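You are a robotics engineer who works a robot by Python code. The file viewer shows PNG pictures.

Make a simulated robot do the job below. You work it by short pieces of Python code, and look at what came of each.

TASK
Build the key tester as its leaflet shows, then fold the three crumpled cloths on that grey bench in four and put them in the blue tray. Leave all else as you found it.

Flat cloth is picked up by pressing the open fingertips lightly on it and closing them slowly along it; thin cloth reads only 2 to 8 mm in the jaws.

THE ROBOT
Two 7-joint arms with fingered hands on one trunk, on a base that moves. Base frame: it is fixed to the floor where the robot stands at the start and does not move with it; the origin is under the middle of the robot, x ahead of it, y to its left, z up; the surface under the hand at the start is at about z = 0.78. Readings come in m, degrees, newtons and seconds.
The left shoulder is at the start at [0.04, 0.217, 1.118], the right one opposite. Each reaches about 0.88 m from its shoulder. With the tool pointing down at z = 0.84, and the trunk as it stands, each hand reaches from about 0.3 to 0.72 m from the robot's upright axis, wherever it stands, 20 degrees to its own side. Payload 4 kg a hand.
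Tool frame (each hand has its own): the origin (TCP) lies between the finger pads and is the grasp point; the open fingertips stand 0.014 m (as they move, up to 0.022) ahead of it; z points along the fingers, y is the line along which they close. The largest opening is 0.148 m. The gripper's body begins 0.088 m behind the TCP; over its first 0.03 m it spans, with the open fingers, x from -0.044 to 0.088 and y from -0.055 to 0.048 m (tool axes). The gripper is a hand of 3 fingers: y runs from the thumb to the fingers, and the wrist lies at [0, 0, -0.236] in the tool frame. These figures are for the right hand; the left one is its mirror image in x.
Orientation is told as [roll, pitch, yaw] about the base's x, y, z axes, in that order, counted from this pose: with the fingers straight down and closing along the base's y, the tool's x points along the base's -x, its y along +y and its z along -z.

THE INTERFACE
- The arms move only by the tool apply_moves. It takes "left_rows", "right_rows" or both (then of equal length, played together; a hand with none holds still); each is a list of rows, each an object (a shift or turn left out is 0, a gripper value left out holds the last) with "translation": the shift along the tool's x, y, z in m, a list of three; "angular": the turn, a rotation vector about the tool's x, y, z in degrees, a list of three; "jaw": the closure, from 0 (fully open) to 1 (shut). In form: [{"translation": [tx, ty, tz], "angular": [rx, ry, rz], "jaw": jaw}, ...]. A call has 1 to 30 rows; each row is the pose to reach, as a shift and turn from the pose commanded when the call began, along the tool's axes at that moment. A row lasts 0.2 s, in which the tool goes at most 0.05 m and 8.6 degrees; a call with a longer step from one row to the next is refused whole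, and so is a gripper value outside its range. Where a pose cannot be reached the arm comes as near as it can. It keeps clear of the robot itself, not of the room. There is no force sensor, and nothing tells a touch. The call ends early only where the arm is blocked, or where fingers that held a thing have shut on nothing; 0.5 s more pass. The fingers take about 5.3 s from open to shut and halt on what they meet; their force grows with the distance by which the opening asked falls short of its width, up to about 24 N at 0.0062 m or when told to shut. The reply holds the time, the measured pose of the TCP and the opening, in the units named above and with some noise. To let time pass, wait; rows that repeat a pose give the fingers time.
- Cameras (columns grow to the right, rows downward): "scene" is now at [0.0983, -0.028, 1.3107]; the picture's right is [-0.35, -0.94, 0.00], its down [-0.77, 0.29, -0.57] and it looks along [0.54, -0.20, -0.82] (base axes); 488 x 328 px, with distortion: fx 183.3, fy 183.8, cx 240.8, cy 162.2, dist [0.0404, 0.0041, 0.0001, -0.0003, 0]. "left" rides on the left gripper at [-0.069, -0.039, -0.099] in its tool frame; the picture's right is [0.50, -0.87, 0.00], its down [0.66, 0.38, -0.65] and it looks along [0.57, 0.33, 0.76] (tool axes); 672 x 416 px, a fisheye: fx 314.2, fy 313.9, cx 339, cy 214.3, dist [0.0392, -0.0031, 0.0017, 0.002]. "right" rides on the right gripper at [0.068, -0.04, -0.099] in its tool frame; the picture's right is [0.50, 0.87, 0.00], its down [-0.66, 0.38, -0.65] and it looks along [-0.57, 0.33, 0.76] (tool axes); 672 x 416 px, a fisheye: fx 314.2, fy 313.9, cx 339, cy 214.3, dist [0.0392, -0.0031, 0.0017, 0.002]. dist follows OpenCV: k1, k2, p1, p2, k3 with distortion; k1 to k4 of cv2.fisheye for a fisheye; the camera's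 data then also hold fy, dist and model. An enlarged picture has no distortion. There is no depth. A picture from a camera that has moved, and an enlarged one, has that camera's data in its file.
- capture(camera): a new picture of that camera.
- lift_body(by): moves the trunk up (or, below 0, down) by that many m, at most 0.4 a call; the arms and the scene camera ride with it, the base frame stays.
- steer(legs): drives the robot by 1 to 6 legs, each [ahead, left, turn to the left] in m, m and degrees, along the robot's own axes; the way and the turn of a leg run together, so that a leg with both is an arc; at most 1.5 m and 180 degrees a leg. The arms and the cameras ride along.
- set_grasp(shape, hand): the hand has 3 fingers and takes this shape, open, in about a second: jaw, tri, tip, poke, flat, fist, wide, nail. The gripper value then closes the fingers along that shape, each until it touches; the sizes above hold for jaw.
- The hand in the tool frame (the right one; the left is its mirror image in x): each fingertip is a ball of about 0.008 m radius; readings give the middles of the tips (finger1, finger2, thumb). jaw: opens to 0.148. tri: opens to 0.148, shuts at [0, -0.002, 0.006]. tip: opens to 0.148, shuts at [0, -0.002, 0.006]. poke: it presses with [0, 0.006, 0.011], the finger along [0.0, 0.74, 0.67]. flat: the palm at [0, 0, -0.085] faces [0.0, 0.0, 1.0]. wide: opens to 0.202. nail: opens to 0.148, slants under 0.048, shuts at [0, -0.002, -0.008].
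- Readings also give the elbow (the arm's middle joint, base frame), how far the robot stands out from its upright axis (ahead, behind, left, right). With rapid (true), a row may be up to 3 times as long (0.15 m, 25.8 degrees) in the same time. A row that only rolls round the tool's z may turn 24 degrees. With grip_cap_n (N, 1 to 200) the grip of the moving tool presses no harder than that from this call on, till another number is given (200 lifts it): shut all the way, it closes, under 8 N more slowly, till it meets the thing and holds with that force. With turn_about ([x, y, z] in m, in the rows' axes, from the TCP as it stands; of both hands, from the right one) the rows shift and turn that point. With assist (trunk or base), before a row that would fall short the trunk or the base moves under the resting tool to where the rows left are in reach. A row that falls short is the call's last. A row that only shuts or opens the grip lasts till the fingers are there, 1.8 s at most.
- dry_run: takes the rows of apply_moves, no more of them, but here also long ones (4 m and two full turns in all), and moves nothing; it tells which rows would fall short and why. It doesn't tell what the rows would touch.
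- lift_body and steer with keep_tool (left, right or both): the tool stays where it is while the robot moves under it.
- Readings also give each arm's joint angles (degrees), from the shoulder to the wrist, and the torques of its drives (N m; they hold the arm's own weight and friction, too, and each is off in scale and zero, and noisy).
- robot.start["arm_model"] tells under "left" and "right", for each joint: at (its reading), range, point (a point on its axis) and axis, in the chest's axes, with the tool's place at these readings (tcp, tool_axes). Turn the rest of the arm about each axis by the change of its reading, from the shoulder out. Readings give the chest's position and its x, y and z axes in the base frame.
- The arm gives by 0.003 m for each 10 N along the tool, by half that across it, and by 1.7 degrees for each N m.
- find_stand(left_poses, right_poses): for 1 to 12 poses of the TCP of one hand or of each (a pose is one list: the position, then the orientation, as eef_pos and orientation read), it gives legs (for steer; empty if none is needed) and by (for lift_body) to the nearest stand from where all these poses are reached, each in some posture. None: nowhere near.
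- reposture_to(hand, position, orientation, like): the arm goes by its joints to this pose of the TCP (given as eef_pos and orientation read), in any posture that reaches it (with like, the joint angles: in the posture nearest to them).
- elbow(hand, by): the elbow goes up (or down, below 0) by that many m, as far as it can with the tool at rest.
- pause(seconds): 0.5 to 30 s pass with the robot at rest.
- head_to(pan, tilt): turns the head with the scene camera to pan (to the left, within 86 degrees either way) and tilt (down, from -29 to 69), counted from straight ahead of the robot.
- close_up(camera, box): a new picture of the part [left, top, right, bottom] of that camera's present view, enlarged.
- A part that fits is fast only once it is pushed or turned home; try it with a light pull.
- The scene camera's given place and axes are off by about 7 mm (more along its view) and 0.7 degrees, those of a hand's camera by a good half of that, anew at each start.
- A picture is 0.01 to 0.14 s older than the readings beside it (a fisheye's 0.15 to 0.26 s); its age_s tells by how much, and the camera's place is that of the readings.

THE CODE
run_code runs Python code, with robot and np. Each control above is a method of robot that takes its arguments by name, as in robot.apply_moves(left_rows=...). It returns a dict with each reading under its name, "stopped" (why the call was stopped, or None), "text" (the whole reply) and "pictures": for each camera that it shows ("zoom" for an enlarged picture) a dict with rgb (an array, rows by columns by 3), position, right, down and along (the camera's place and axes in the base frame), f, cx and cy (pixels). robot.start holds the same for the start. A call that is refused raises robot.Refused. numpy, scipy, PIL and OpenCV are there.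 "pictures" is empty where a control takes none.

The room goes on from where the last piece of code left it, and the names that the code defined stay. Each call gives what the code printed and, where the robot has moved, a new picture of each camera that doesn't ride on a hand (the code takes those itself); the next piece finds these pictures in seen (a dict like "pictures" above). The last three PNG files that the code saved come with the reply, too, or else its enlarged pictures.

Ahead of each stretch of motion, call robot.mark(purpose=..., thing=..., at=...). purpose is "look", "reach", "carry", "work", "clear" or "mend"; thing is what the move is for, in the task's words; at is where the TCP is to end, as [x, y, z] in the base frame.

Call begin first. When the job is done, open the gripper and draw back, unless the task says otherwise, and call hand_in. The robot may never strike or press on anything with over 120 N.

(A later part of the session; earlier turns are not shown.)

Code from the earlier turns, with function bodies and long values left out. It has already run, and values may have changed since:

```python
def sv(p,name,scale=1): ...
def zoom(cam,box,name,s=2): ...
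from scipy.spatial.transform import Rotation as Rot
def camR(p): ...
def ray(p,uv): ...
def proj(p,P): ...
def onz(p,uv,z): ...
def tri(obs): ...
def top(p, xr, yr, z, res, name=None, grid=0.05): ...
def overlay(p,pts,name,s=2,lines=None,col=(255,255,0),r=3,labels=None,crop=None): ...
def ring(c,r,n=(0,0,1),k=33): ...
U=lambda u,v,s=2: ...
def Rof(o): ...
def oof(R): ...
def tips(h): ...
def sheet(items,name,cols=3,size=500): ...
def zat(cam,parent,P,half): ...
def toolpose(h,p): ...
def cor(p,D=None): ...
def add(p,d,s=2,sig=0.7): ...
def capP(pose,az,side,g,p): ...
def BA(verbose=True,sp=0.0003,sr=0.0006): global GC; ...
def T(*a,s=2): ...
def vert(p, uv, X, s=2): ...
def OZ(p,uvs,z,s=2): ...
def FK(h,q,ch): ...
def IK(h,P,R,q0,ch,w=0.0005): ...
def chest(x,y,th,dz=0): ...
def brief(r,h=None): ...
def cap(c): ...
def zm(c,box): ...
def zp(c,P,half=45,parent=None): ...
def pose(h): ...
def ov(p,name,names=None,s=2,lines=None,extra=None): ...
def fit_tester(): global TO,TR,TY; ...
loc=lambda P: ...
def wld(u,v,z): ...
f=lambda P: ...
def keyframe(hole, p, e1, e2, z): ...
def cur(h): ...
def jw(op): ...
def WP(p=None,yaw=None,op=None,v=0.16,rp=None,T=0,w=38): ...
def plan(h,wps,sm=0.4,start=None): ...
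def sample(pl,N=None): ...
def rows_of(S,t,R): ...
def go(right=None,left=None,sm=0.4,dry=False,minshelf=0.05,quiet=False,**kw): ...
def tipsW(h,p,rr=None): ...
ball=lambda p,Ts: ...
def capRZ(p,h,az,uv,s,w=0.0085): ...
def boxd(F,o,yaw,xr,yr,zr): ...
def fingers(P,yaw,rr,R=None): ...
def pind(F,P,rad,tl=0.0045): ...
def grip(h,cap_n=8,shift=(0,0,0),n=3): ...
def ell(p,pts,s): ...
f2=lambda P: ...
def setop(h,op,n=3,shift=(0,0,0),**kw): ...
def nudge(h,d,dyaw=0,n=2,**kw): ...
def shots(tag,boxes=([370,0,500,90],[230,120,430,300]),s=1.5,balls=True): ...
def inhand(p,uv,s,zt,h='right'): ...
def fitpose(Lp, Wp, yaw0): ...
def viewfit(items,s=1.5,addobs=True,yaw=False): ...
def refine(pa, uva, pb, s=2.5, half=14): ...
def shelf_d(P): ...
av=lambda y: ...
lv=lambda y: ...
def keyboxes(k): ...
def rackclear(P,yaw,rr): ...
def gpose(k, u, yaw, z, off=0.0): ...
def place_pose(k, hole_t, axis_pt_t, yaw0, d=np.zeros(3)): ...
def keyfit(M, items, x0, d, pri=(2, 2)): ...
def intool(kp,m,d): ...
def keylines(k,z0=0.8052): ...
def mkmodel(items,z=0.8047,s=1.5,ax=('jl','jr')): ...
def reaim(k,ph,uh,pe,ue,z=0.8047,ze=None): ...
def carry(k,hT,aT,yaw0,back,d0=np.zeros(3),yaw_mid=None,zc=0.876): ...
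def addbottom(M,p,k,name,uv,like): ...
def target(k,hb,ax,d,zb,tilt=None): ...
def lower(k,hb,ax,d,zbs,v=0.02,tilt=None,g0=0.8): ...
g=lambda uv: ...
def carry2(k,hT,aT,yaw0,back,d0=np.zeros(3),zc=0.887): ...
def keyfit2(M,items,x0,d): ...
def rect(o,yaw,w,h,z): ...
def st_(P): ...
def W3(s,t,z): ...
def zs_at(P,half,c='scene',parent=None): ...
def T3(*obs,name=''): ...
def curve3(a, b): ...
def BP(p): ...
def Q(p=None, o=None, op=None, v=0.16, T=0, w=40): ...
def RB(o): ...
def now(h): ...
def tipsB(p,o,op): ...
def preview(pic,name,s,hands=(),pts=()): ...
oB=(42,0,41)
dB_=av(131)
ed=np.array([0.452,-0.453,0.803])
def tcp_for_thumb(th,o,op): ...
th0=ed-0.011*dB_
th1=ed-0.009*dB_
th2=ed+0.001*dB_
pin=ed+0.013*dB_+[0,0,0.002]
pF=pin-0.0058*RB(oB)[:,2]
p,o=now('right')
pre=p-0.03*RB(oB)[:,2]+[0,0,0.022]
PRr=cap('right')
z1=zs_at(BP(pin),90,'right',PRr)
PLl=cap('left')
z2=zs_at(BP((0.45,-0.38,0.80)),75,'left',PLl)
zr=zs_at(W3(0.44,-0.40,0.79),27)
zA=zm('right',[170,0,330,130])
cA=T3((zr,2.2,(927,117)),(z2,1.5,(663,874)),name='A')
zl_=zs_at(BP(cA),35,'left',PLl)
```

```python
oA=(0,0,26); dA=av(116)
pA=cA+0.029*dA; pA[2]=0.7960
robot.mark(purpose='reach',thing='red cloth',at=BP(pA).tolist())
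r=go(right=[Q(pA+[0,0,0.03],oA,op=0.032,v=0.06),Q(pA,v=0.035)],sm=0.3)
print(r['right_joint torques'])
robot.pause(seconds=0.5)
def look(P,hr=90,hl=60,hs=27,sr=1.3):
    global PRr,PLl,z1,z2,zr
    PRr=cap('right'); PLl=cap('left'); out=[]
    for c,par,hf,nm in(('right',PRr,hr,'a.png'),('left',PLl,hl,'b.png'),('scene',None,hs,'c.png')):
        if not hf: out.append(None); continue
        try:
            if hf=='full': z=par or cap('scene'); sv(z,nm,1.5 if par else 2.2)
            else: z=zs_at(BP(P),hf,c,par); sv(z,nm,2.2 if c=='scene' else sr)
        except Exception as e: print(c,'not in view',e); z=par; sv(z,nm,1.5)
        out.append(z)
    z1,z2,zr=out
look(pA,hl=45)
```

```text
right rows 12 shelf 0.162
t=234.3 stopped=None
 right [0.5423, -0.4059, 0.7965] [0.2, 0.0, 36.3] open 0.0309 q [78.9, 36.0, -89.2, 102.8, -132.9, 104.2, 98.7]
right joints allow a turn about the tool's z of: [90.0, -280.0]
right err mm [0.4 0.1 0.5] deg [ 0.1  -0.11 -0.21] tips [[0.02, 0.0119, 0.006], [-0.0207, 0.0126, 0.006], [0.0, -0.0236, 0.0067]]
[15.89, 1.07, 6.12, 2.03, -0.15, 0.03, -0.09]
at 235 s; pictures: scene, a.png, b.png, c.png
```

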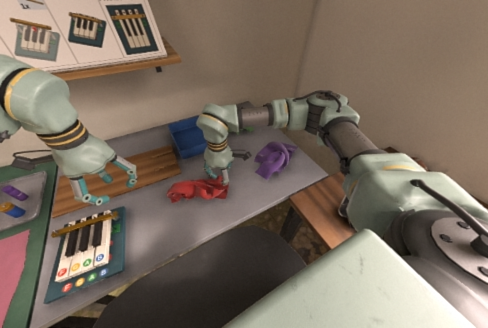

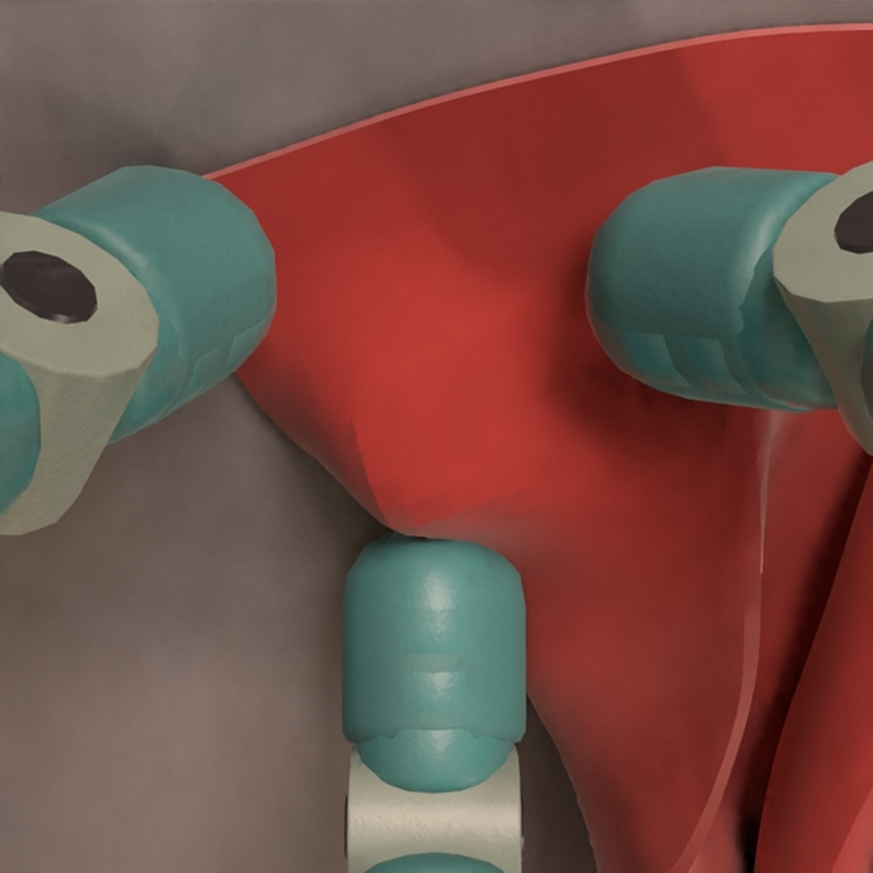

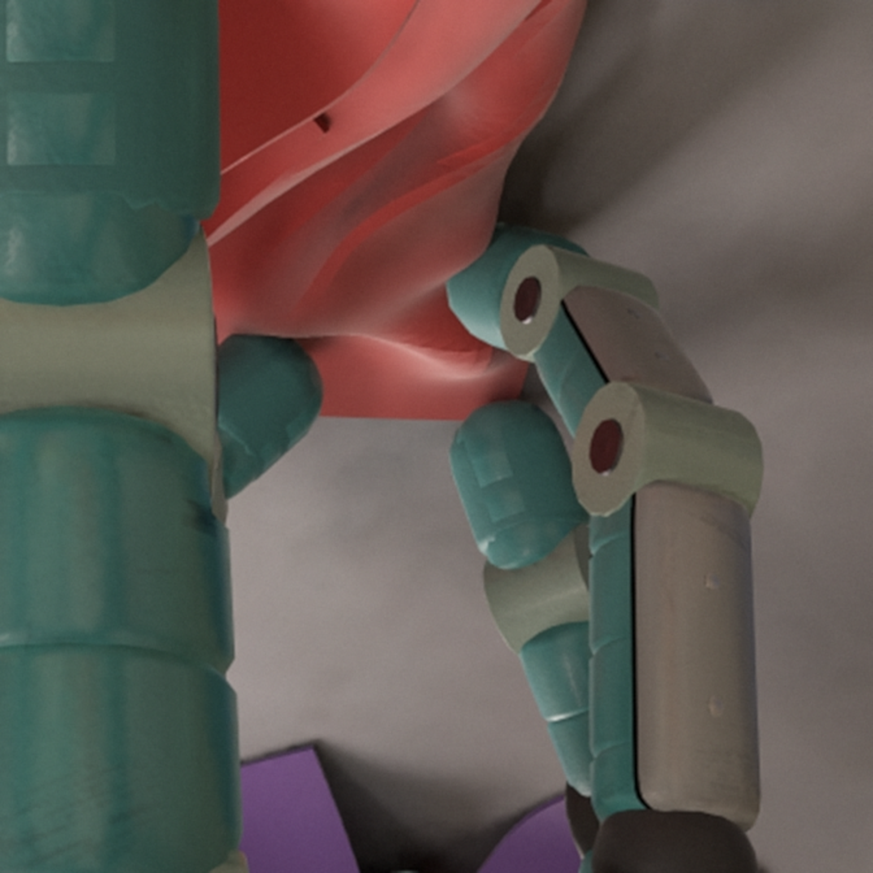

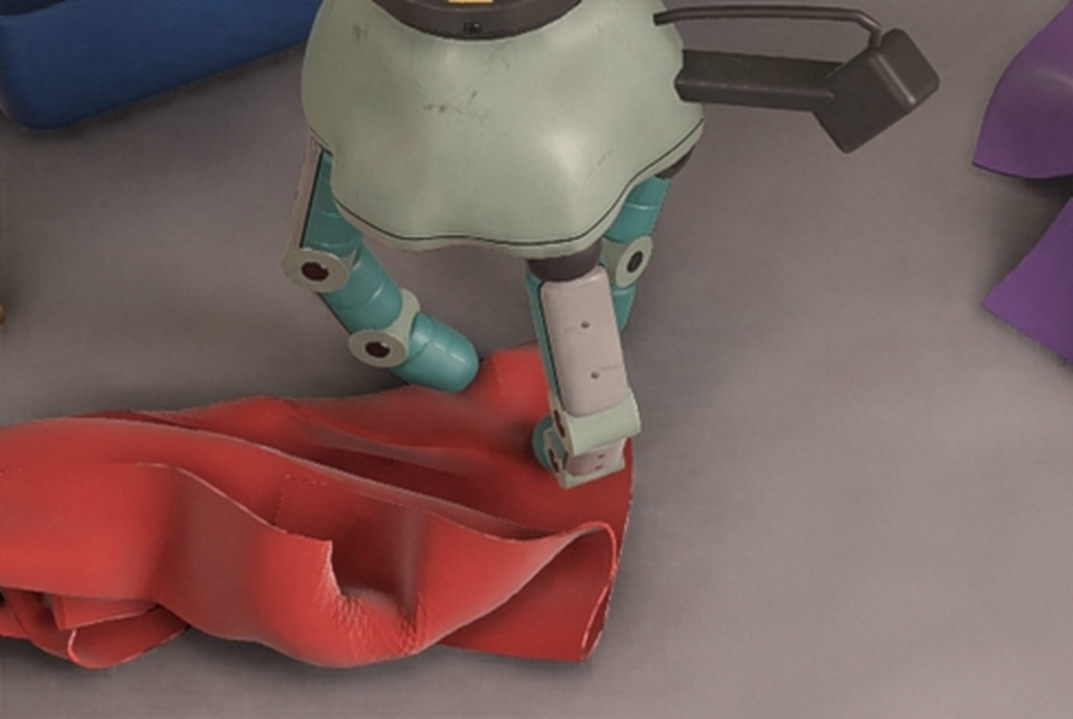

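```python
p,o=now('right'); p[2]=0.7938
r=go(right=[Q(p,v=0.01),Q(T=0.2)],sm=0.2); print(r['right_joint torques'])
tp=np.array(r['right_fingertips']); print(tp[:,2], now('right'))
```

```text
right rows 4 shelf 0.234
t=235.8 stopped=None
 right [0.5421, -0.4061, 0.7957] [0.1, -0.1, 36.2] open 0.0316 q [78.8, 36.0, -89.2, 102.8, -133.0, 104.2, 98.8]
right joints allow a turn about the tool's z of: [90.0, -280.0]
right err mm [-0.1 -0.1  2.1] deg [-0.04 -0.06 -0.03] tips [[0.0197, 0.0125, 0.0049], [-0.0207, 0.0126, 0.006], [0.0, -0.0236, 0.0067]]
[15.07, 0.87, 4.82, 1.82, -0.07, -0.01, -0.03]
[0.0049 0.006  0.0067] (array([ 0.4597, -0.4982,  0.7959]), array([ 0.0664, -0.1547, 25.7774]))
at 236 s; pictures: scene
```

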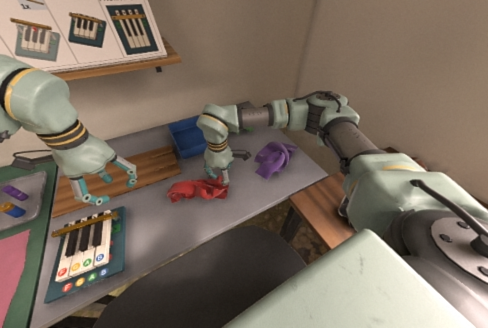

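```python
r=go(right=[Q(op=0.0,T=1.6),Q(T=0.4)],sm=0.2,grip_cap_n=15); print(r['right_joint torques'])
robot.pause(seconds=0.5)
look(pA,hr=80,hl=45)
```

```text
right rows 11 shelf 0.235
t=238.5 stopped=None
 right [0.5421, -0.4059, 0.7944] [0.2, 0.0, 36.3] open 0.0158 q [78.7, 35.9, -89.2, 102.7, -133.0, 104.0, 98.8]
right joints allow a turn about the tool's z of: [90.0, -280.0]
right err mm [-0.1  0.1 -1.7] deg [0.04 0.08 0.03] tips [[0.0093, 0.005, 0.0025], [-0.0079, 0.0054, 0.0028], [0.0001, -0.0111, 0.0039]]
[15.18, 1.99, 5.87, 2.62, 0.0, 0.09, -0.07]
at 239 s; pictures: scene, a.png, b.png, c.png
```

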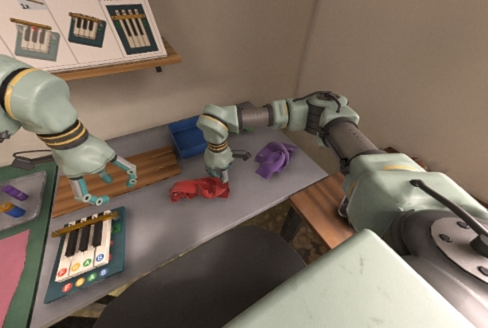

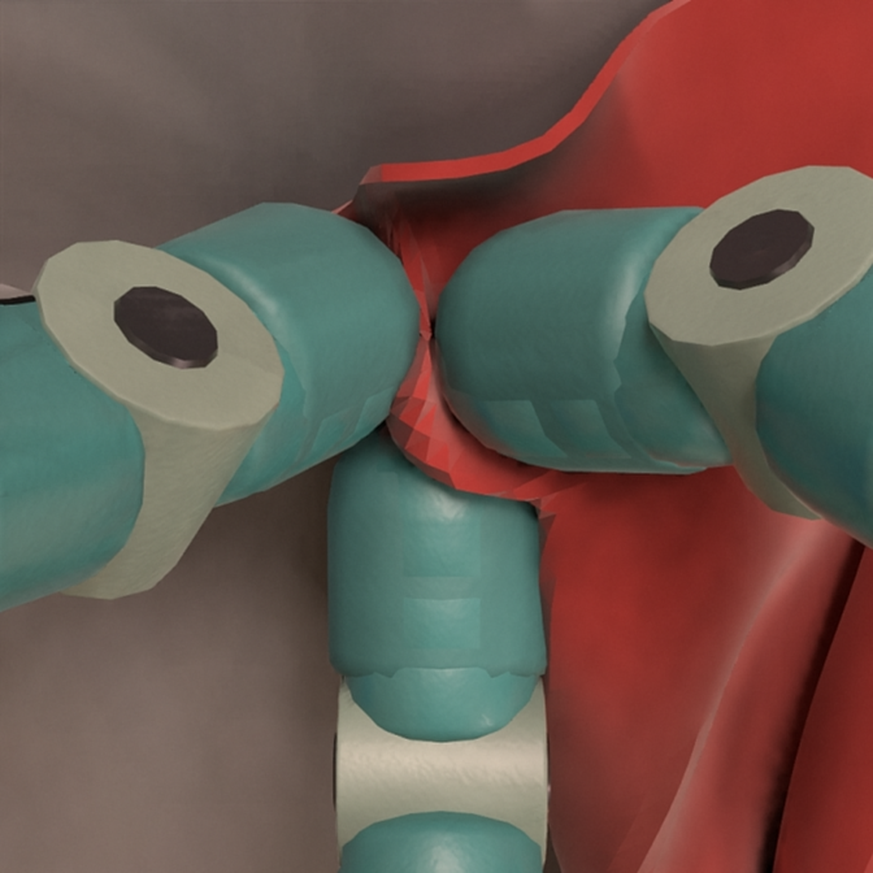

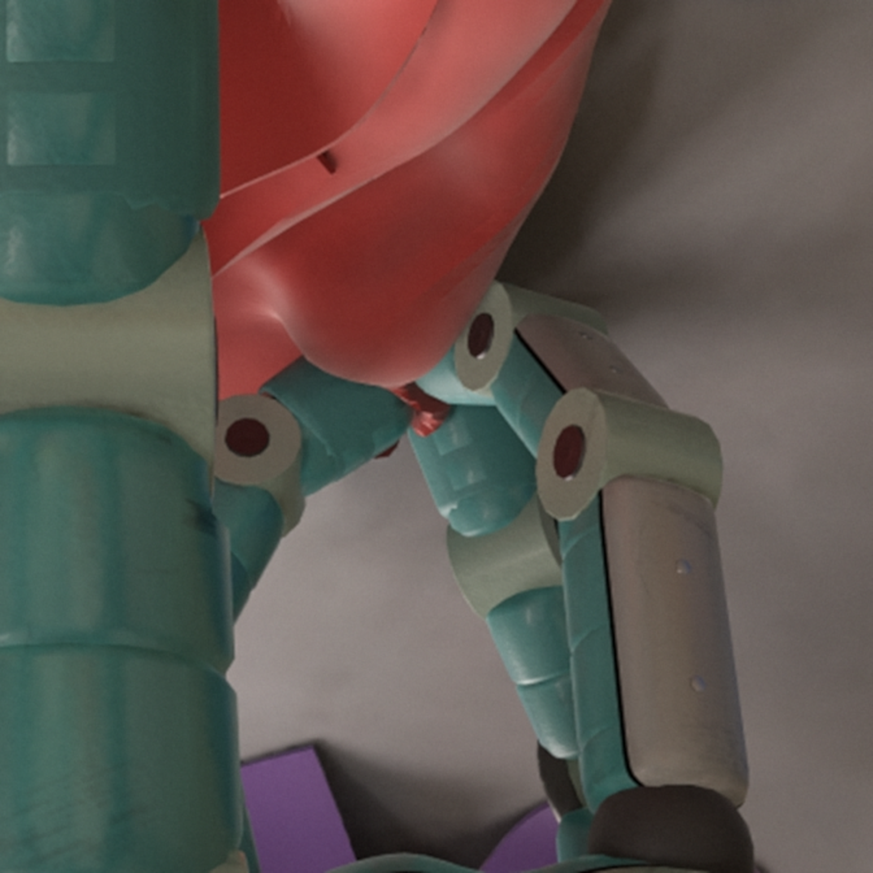

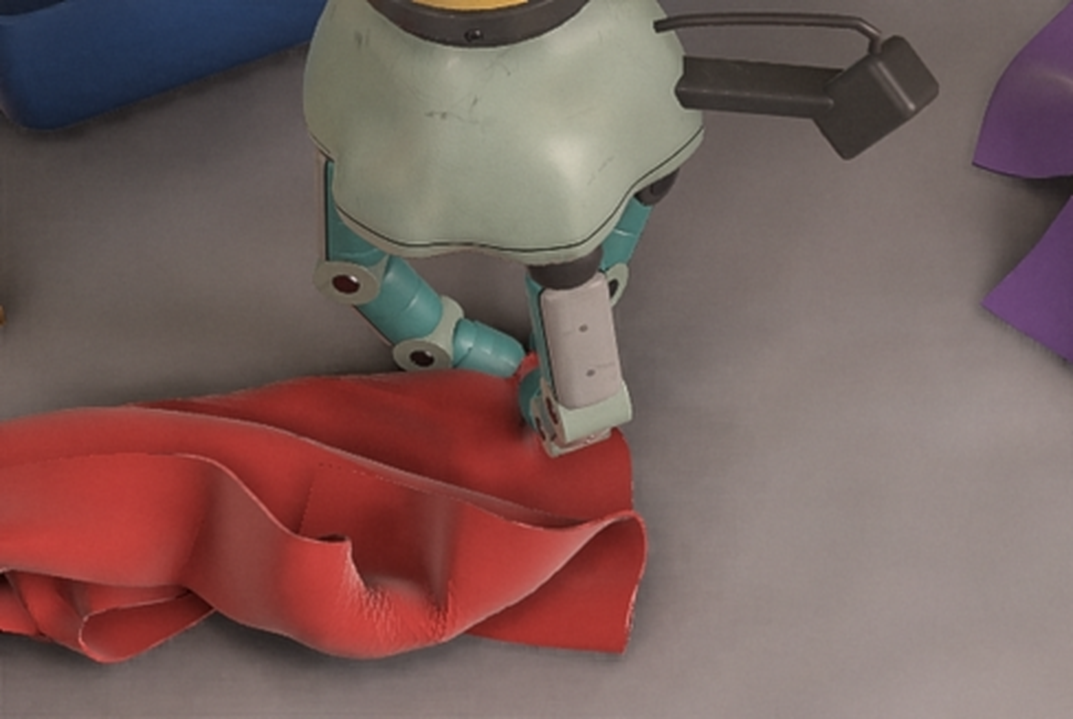

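```python
p,o=now('right')
pH=np.array([0.43,-0.47,1.12])
robot.mark(purpose='work',thing='red cloth',at=BP(pH).tolist())
r=go(right=[Q(p+[0,0,0.03],v=0.06),Q(p+[-0.015,0.03,0.15],v=0.15),Q(pH,v=0.15)])
robot.pause(seconds=1.0)
look((0.43,-0.47,0.94),hr='full',hl='full',hs=60)
```

```text
right rows 15 shelf 0.228
t=243.0 stopped=None
 right [0.508, -0.3833, 1.1197] [0.2, 0.0, 36.3] open 0.0139 q [117.0, 29.9, -84.9, 94.8, -113.8, 133.6, 84.5]
right joints allow a turn about the tool's z of: [100.0, -260.0]
right err mm [ 0.1  0.2 -0.3] deg [ 0.01 -0.02  0.  ] tips [[0.0083, 0.0036, 0.003], [-0.0079, 0.0054, 0.0028], [-0.0002, -0.0109, 0.0039]]
at 245 s; pictures: scene, a.png, b.png, c.png
```

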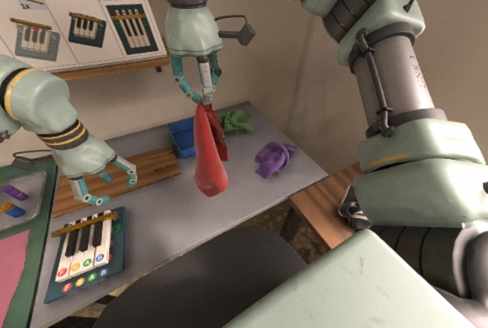

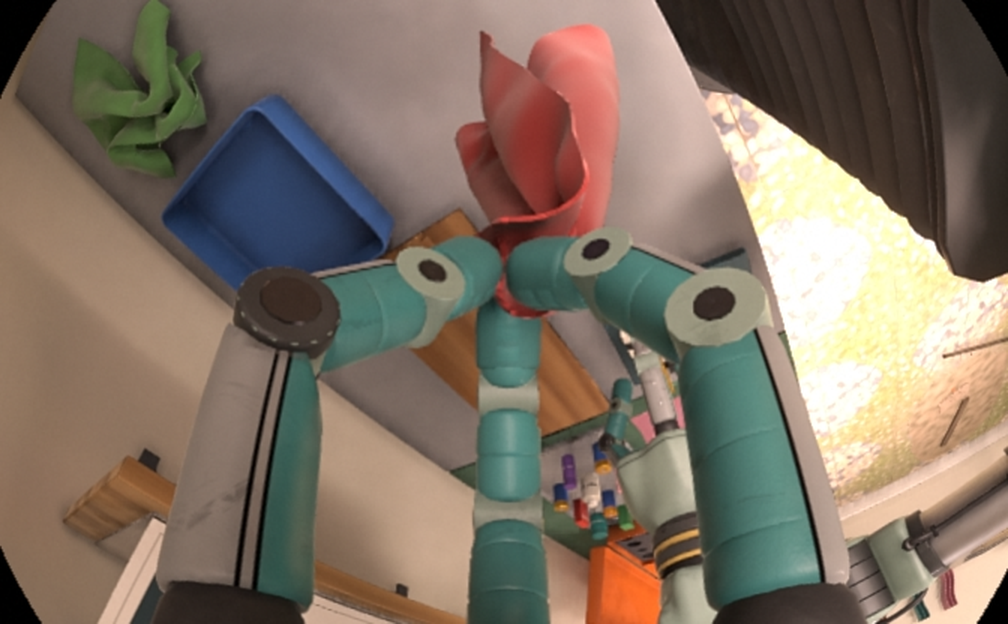

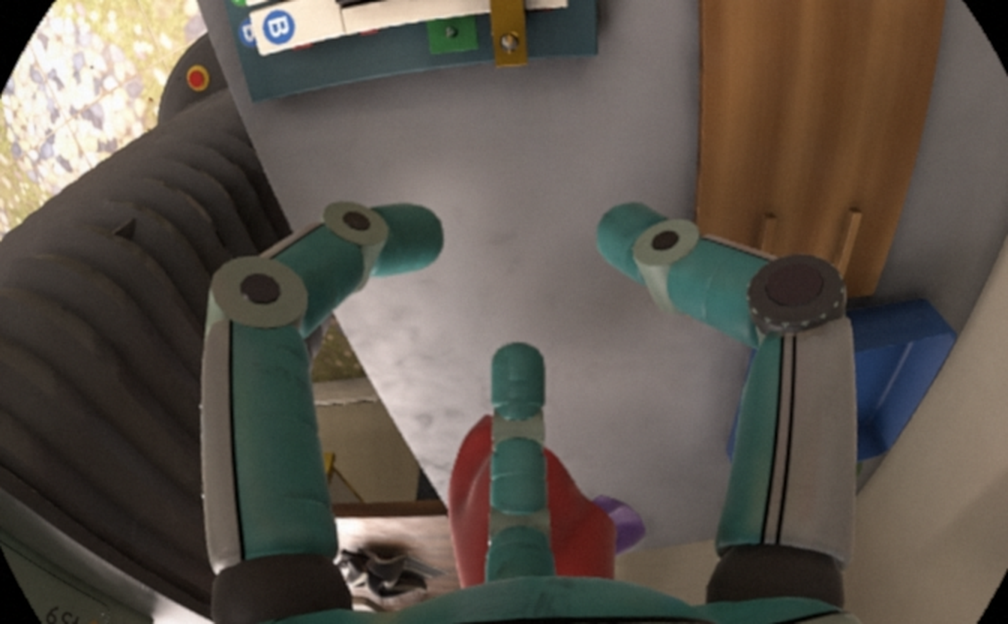

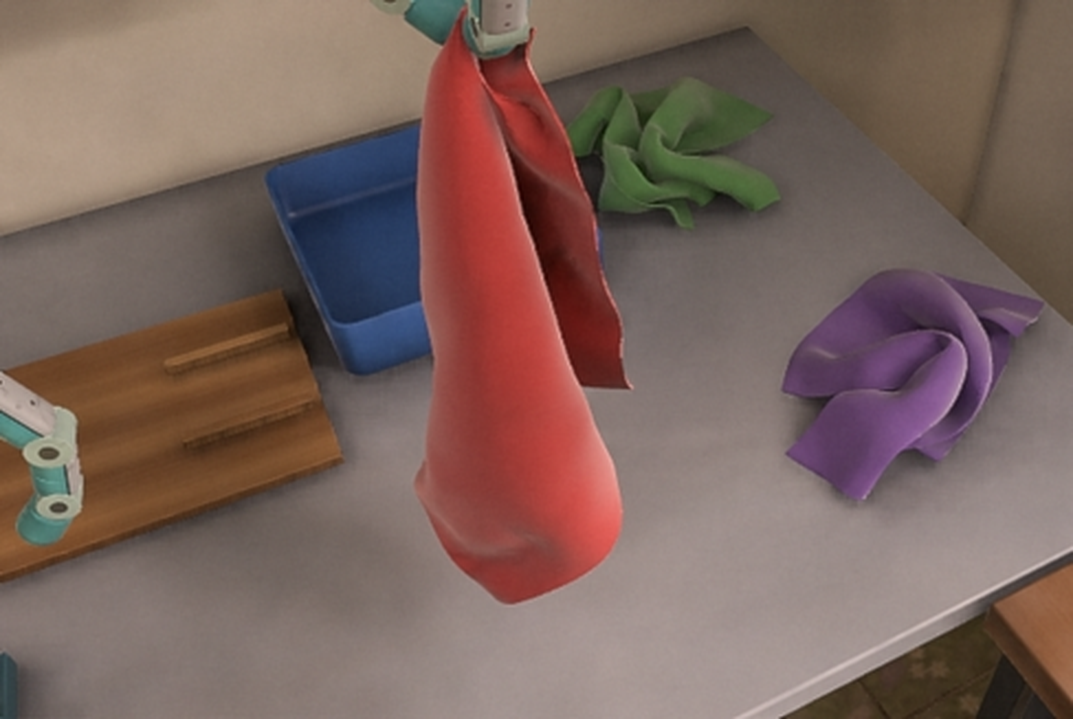

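```python
z1=zm('right',[275,5,435,165]); sv(z1,'a.png',1.5)
z2=zm('left',[280,260,440,400]); sv(z2,'b.png',1.2)
T3((zr,2.2,(633,388)),(PRr,1.5,(483,31)),name='B')
T3((zr,2.2,(510,604)),(PLl,1.5,(490,415)),name='low')
```

```text
B [ 0.4181 -0.5148  0.909 ] err mm [1. 1.]
low [ 0.3923 -0.4269  0.8122] err mm [1.5 1.5]
at 247 s; pictures: a.png, b.png
```

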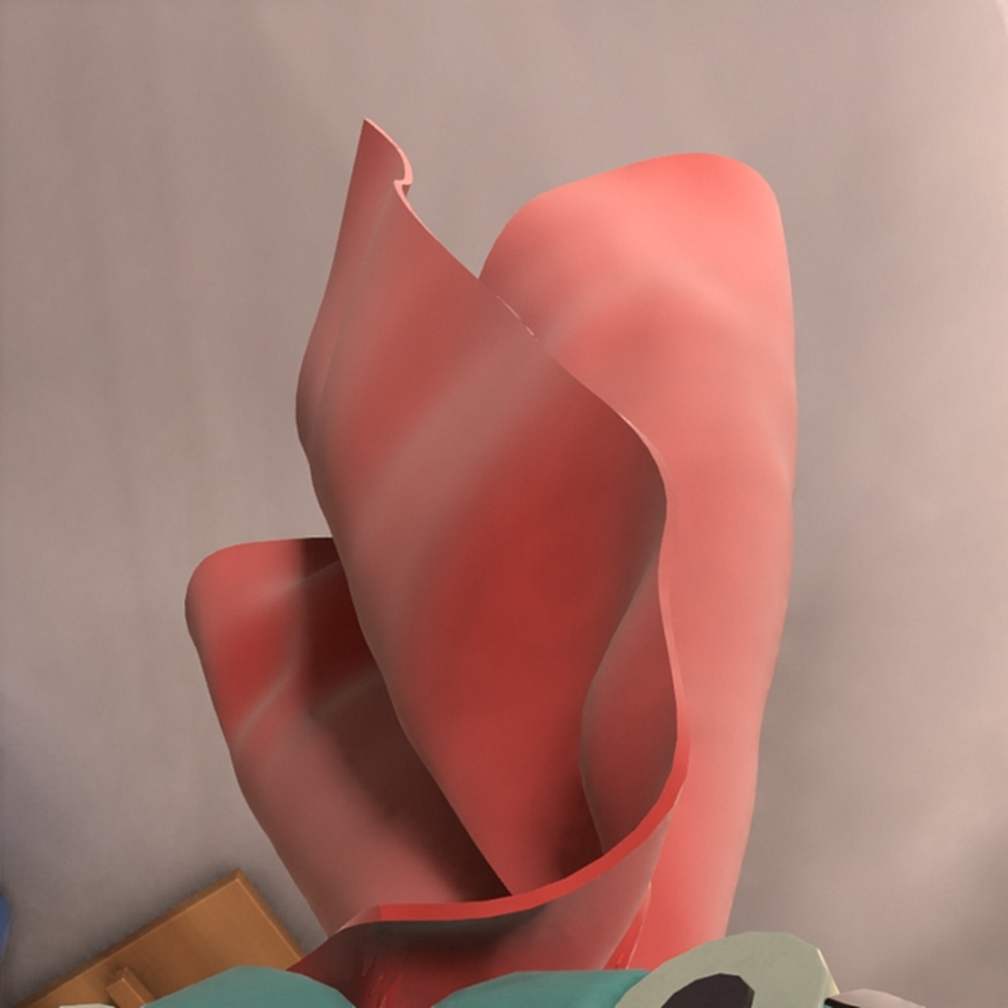

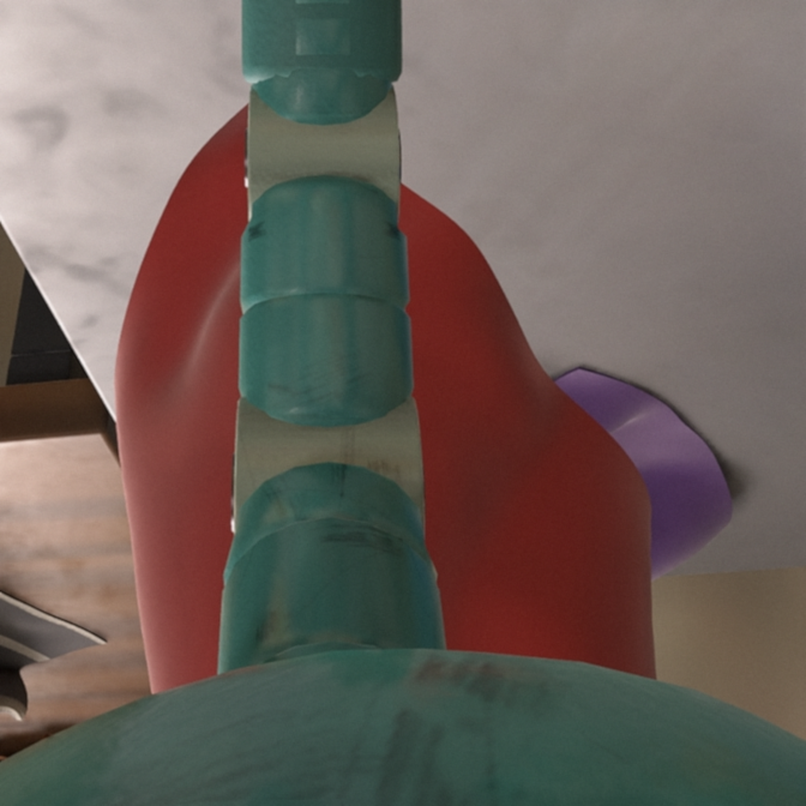

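```python
zr=zs_at(BP((0.42,-0.50,0.92)),27); sv(zr,'c.png',2.2); z1=zm('right',[275,5,435,165]); sv(z1,'a.png',1.5)
```

```text
at 247 s; pictures: c.png, a.png
```

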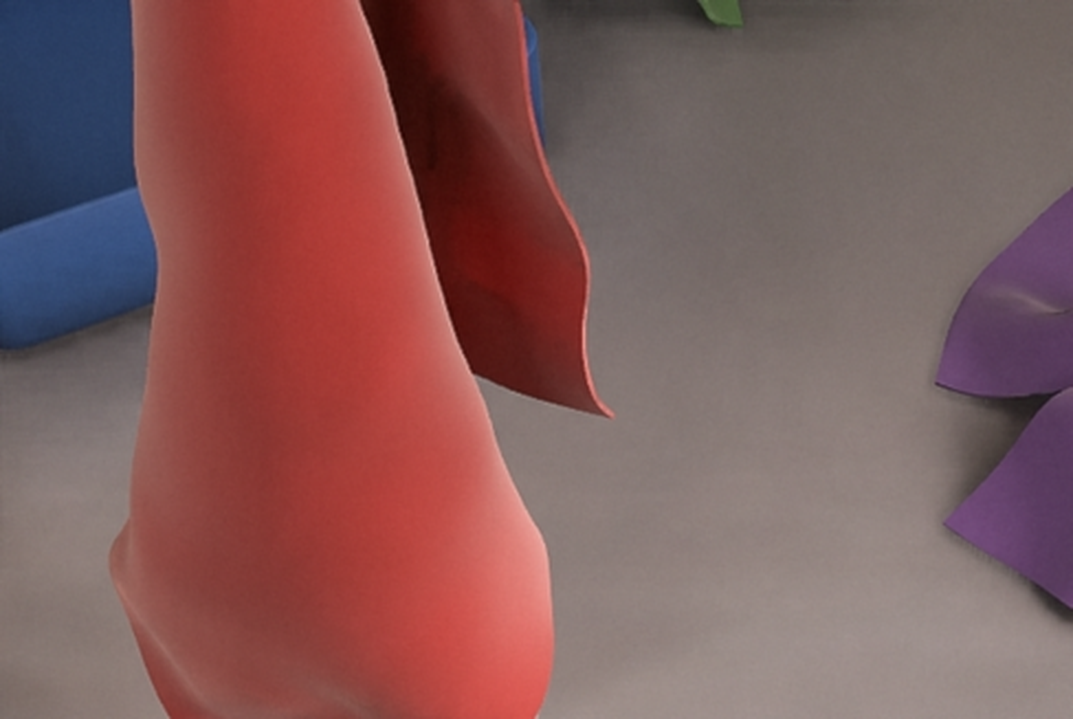

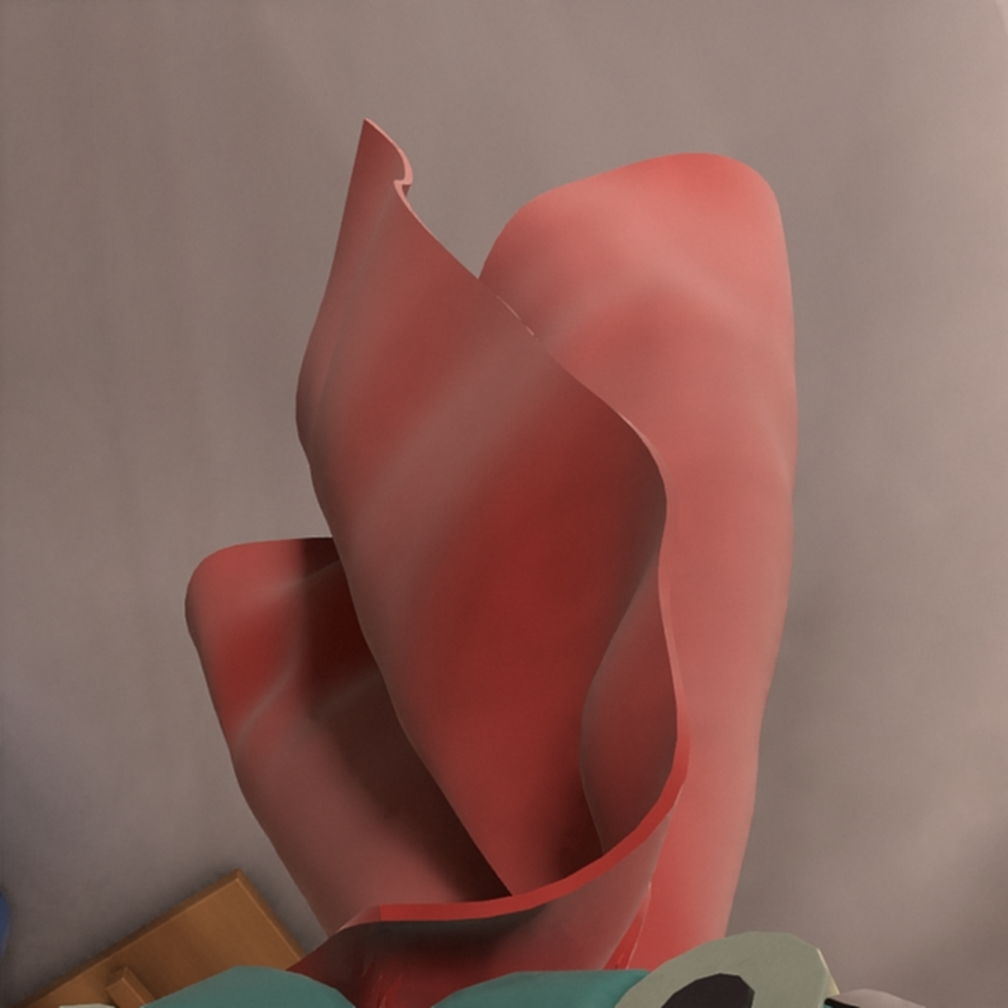

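```python
cB=T3((zr,2.2,(613,417)),(z1,1.5,(366,120)),name='B')
_=curve3((zr,2.2,[(570,409),(520,394),(475,375)]),(z1,1.5,[(366,120),(345,220),(325,310),(300,380),(298,430),(320,500),(350,580)]))
_=curve3((zr,2.2,[(590,390),(583,330),(585,270),(555,185),(530,110),(520,20)]),(z1,1.5,[(366,120),(395,145),(410,178),(400,190),(430,232),(490,290),(560,365),(630,425),(665,480),(660,600),(680,720)]))
```

```text
B [ 0.4083 -0.5124  0.9059] err mm [0.2 0.2]
(570, 409) [[0.416, -0.506, 0.904]]
(520, 394) [[0.426, -0.498, 0.904]]
(475, 375) [[0.436, -0.491, 0.905]]
(590, 390) [[0.406, -0.506, 0.921]]
(583, 330) [[0.405, -0.505, 0.941]]
(585, 270) [[0.405, -0.507, 0.958]]
(555, 185) [[0.402, -0.501, 0.988]]
(530, 110) [[0.398, -0.495, 1.013]]
(520, 20) [[0.395, -0.494, 1.037]]
at 247 s; pictures: none, as the robot has not moved
```

```python
p,o=now('right'); dl=-88
pH2=np.array([0.49,-0.47,1.12]); oH2=(0,0,o[2]+dl)
Rz=lambda a:Rot.from_euler('z',a,degrees=True).as_matrix()
Bn=pH2+Rz(dl)@(cB-p); az=38+dl; print(Bn,az,oH2)
oL=(0,58,az+180); pinL=Bn+0.020*av(az)+[0,0,0.020]; zL=RB(oL)[:,2]; print(zL)
preL=pinL-0.0058*zL-0.065*zL
_=go(right=[Q(pH2,oH2,w=35)],left=[Q(preL,oL,op=0.042),Q(pinL)],dry=True)
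print(now('left'),preL)
```

```text
[ 0.4474 -0.4494  0.9065] -50 (0, 0, np.float64(-62.17738147055365))
[ 0.5451 -0.6496 -0.5299]
left rows 15 shelf 0.237
right rows 15 shelf 0.194
left hand would fall short: row 9, 10, 11, 12, 13, 14, 15 (row 9: joint 5 at its end (1 is at the shoulder); short by 0.011 m and 2.0 degrees; another posture of the arm reaches the last pose; with assist the robot looks for a place from which the rows are in reach)
left fingertips at the last pose, as now bent (base frame): [[0.518, -0.38, 0.9], [0.542, -0.399, 0.947], [0.562, -0.352, 0.924]]
right fingertips at the last pose, as now bent (base frame): [[0.564, -0.364, 1.117], [0.575, -0.376, 1.117], [0.558, -0.379, 1.116]]
(array([ 0.4506, -0.2175,  0.941 ]), array([  0.0237,  -0.0759, 109.7104])) [ 0.4216 -0.4188  0.964 ]
at 247 s; pictures: scene
```

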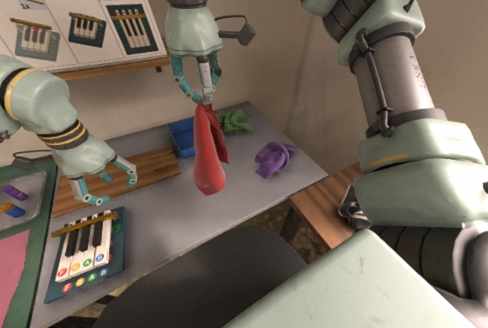

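```python
def dry(**kw):
    import io,contextlib
    b=io.StringIO()
    with contextlib.redirect_stdout(b): r=go(dry=True,**kw)
    L=[l for l in r['text'].split('\n') if 'fingertips' not in l]; return ' | '.join(L)[:230]
for az_ in (-20,-35,-50,-70,-90,-110):
    for pi_ in (35,45,58):
        o_=(0,pi_,az_+180); z_=RB(o_)[:,2]
        print(az_,pi_,dry(left=[Q(pinL-0.07*z_,o_,op=0.042),Q(pinL)])[:120])
```

```text
-20 35 every row is in reach
-20 45 every row is in reach
-20 58 left hand would fall short: row 10, 11, 12, 13, 14 (row 10: joint 5, 7 at its end (1 is at the shoulder); short by 0.017
-35 35 every row is in reach
-35 45 every row is in reach
-35 58 left hand would fall short: row 9, 10, 11, 12, 13 (row 9: joint 5, 7 at its end (1 is at the shoulder); short by 0.011 m
-50 35 every row is in reach
-50 45 every row is in reach
-50 58 left hand would fall short: row 9, 10, 11, 12 (row 9: joint 5 at its end (1 is at the shoulder); short by 0.01 m and 2.0
-70 35 every row is in reach
-70 45 every row is in reach
-70 58 every row is in reach
-90 35 every row is in reach
-90 45 every row is in reach
-90 58 every row is in reach
-110 35 every row is in reach
-110 45 every row is in reach
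-110 58 every row is in reach
at 247 s; pictures: scene
```

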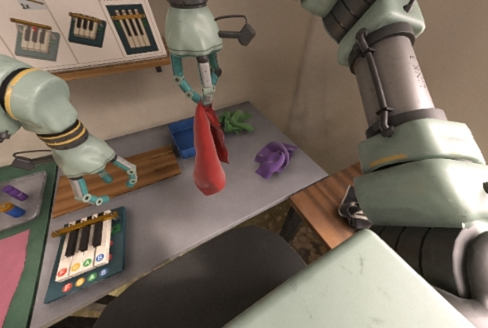

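```python
oL=(0,45,az+180); zL=RB(oL)[:,2]
preL=pinL-0.0058*zL-0.06*av(az)+[0,0,0.015]
robot.mark(purpose='reach',thing='red cloth',at=BP(pinL).tolist())
r=go(right=[Q(pH2,oH2,w=32)],left=[Q(preL+[0,0.05,0.01],oL,op=0.044,v=0.08,w=25),Q(preL,v=0.06)])
robot.pause(seconds=2.0)
look(Bn+[0,0,0.02],hr=70,hl=90,hs=30,sr=1.5)
```

```text
left rows 17 shelf 0.236
right rows 17 shelf 0.194
t=250.8 stopped=None
 left [0.4872, -0.3332, 0.9456] [0.1, 45.2, 140.7] open 0.0426 q [73.2, 18.9, -72.1, 129.3, -162.5, 99.1, 112.5]
 right [0.5668, -0.3728, 1.1202] [-0.3, 0.0, -51.6] open 0.0138 q [111.5, 24.3, -80.0, 79.1, -131.6, 145.8, 153.7]
left joints allow a turn about the tool's z of: [360.0, -60.0]
right joints allow a turn about the tool's z of: [30.0, -330.0]
left err mm [0.9 0.  0.8] deg [-0.06  0.28  0.15] tips [[-0.0262, 0.0148, 0.0062], [0.0265, 0.0153, 0.0062], [0.0001, -0.0294, 0.0065]]
right err mm [-0.3  0.6  0.1] deg [-0.31  0.01  0.1 ] tips [[0.0082, 0.0022, 0.0023], [-0.0079, 0.0054, 0.0028], [-0.0002, -0.0109, 0.0039]]
at 254 s; pictures: scene, a.png, b.png, c.png
```

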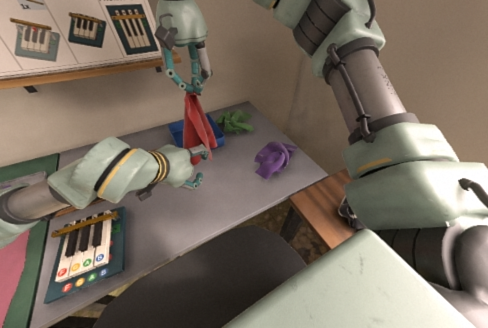

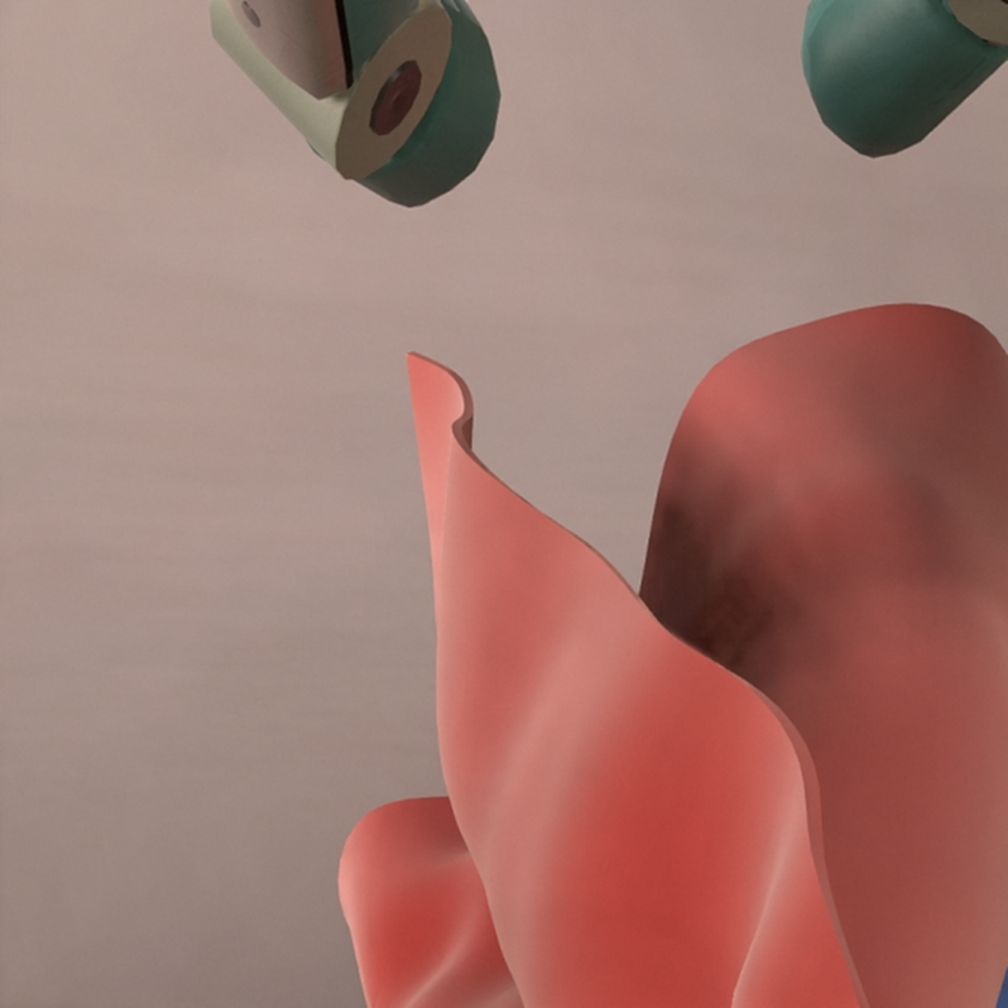

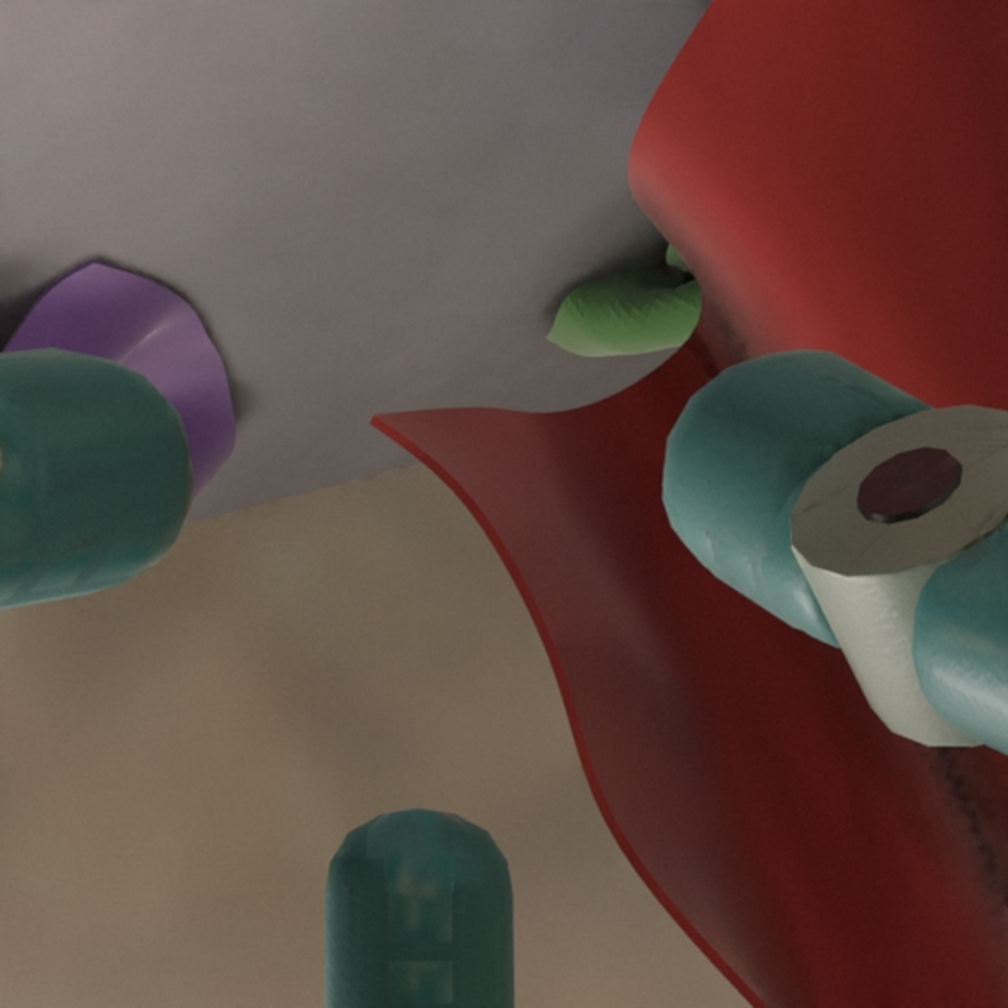

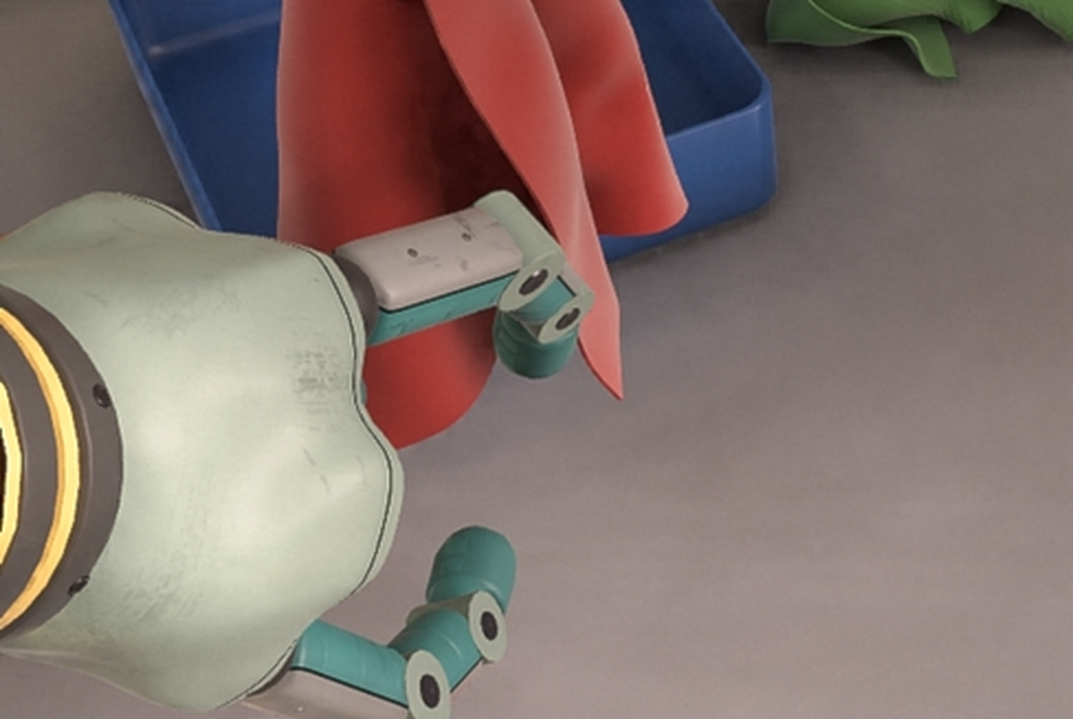

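```python
cB=T3((zr,2.2,(622,400)),(z1,1.5,(408,352)),(z2,1.5,(371,420)),name='B')
_=curve3((z2,1.5,[(450,408),(530,412),(600,402),(660,368)]),(z1,1.5,[(408,352),(420,440),(433,540),(438,640),(440,750),(455,830)]))
_=curve3((z2,1.5,[(440,472),(500,550),(555,665),(600,800),(680,920)]),(z1,1.5,[(408,352),(445,370),(467,400),(458,428),(480,465),(530,505),(595,550),(660,625),(760,690)]))
print(now('left'))
```

```text
B [ 0.4445 -0.4657  0.9052] err mm [3.1 2.5 2. ]
(450, 408) [[0.46, -0.471, 0.904]]
(530, 412) [[0.476, -0.481, 0.904]]
(600, 402) [[0.493, -0.491, 0.901]]
(660, 368) [[0.502, -0.492, 0.899]]
(440, 472) [[0.449, -0.459, 0.916]]
(500, 550) [[0.453, -0.46, 0.926]]
(555, 665) [[0.453, -0.459, 0.941]]
(600, 800) [[0.451, -0.457, 0.957]]
(680, 920) [[0.454, -0.455, 0.972]]
(array([ 0.4198, -0.4162,  0.9463]), array([ -0.0513,  45.2745, 130.1493]))
at 254 s; pictures: none, as the robot has not moved
```

```python
pinL=np.array([0.467,-0.468,0.924]); az=-42; oL=(0,42,az+180); zL=RB(oL)[:,2]
pT=pinL-0.0058*zL
w=[Q(pT-0.030*av(az)+[0,0,0.003],oL,v=0.07,w=25),Q(pT,v=0.05),Q(op=0.0,T=1.5),Q(T=0.3)]
print(dry(left=w))
r=go(left=w,sm=0.3,grip_cap_n=15)
robot.pause(seconds=0.5)
look(pinL,hr=70,hl=90,hs=30,sr=1.3)
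```

```text
every row is in reach
left rows 17 shelf 0.337
t=259.5 stopped=None
 left [0.5397, -0.3736, 0.9275] [0.0, 41.8, 148.6] open 0.0135 q [82.2, 10.1, -83.7, 113.9, -159.5, 92.1, 125.3]
left joints allow a turn about the tool's z of: [360.0, -50.0]
left err mm [-0.1  0.5 -0.1] deg [-0.09 -0.12  0.09] tips [[-0.0054, 0.0048, 0.0019], [0.0061, 0.0039, 0.0013], [-0.0009, -0.0107, 0.0043]]
at 261 s; pictures: scene, a.png, b.png, c.png
```

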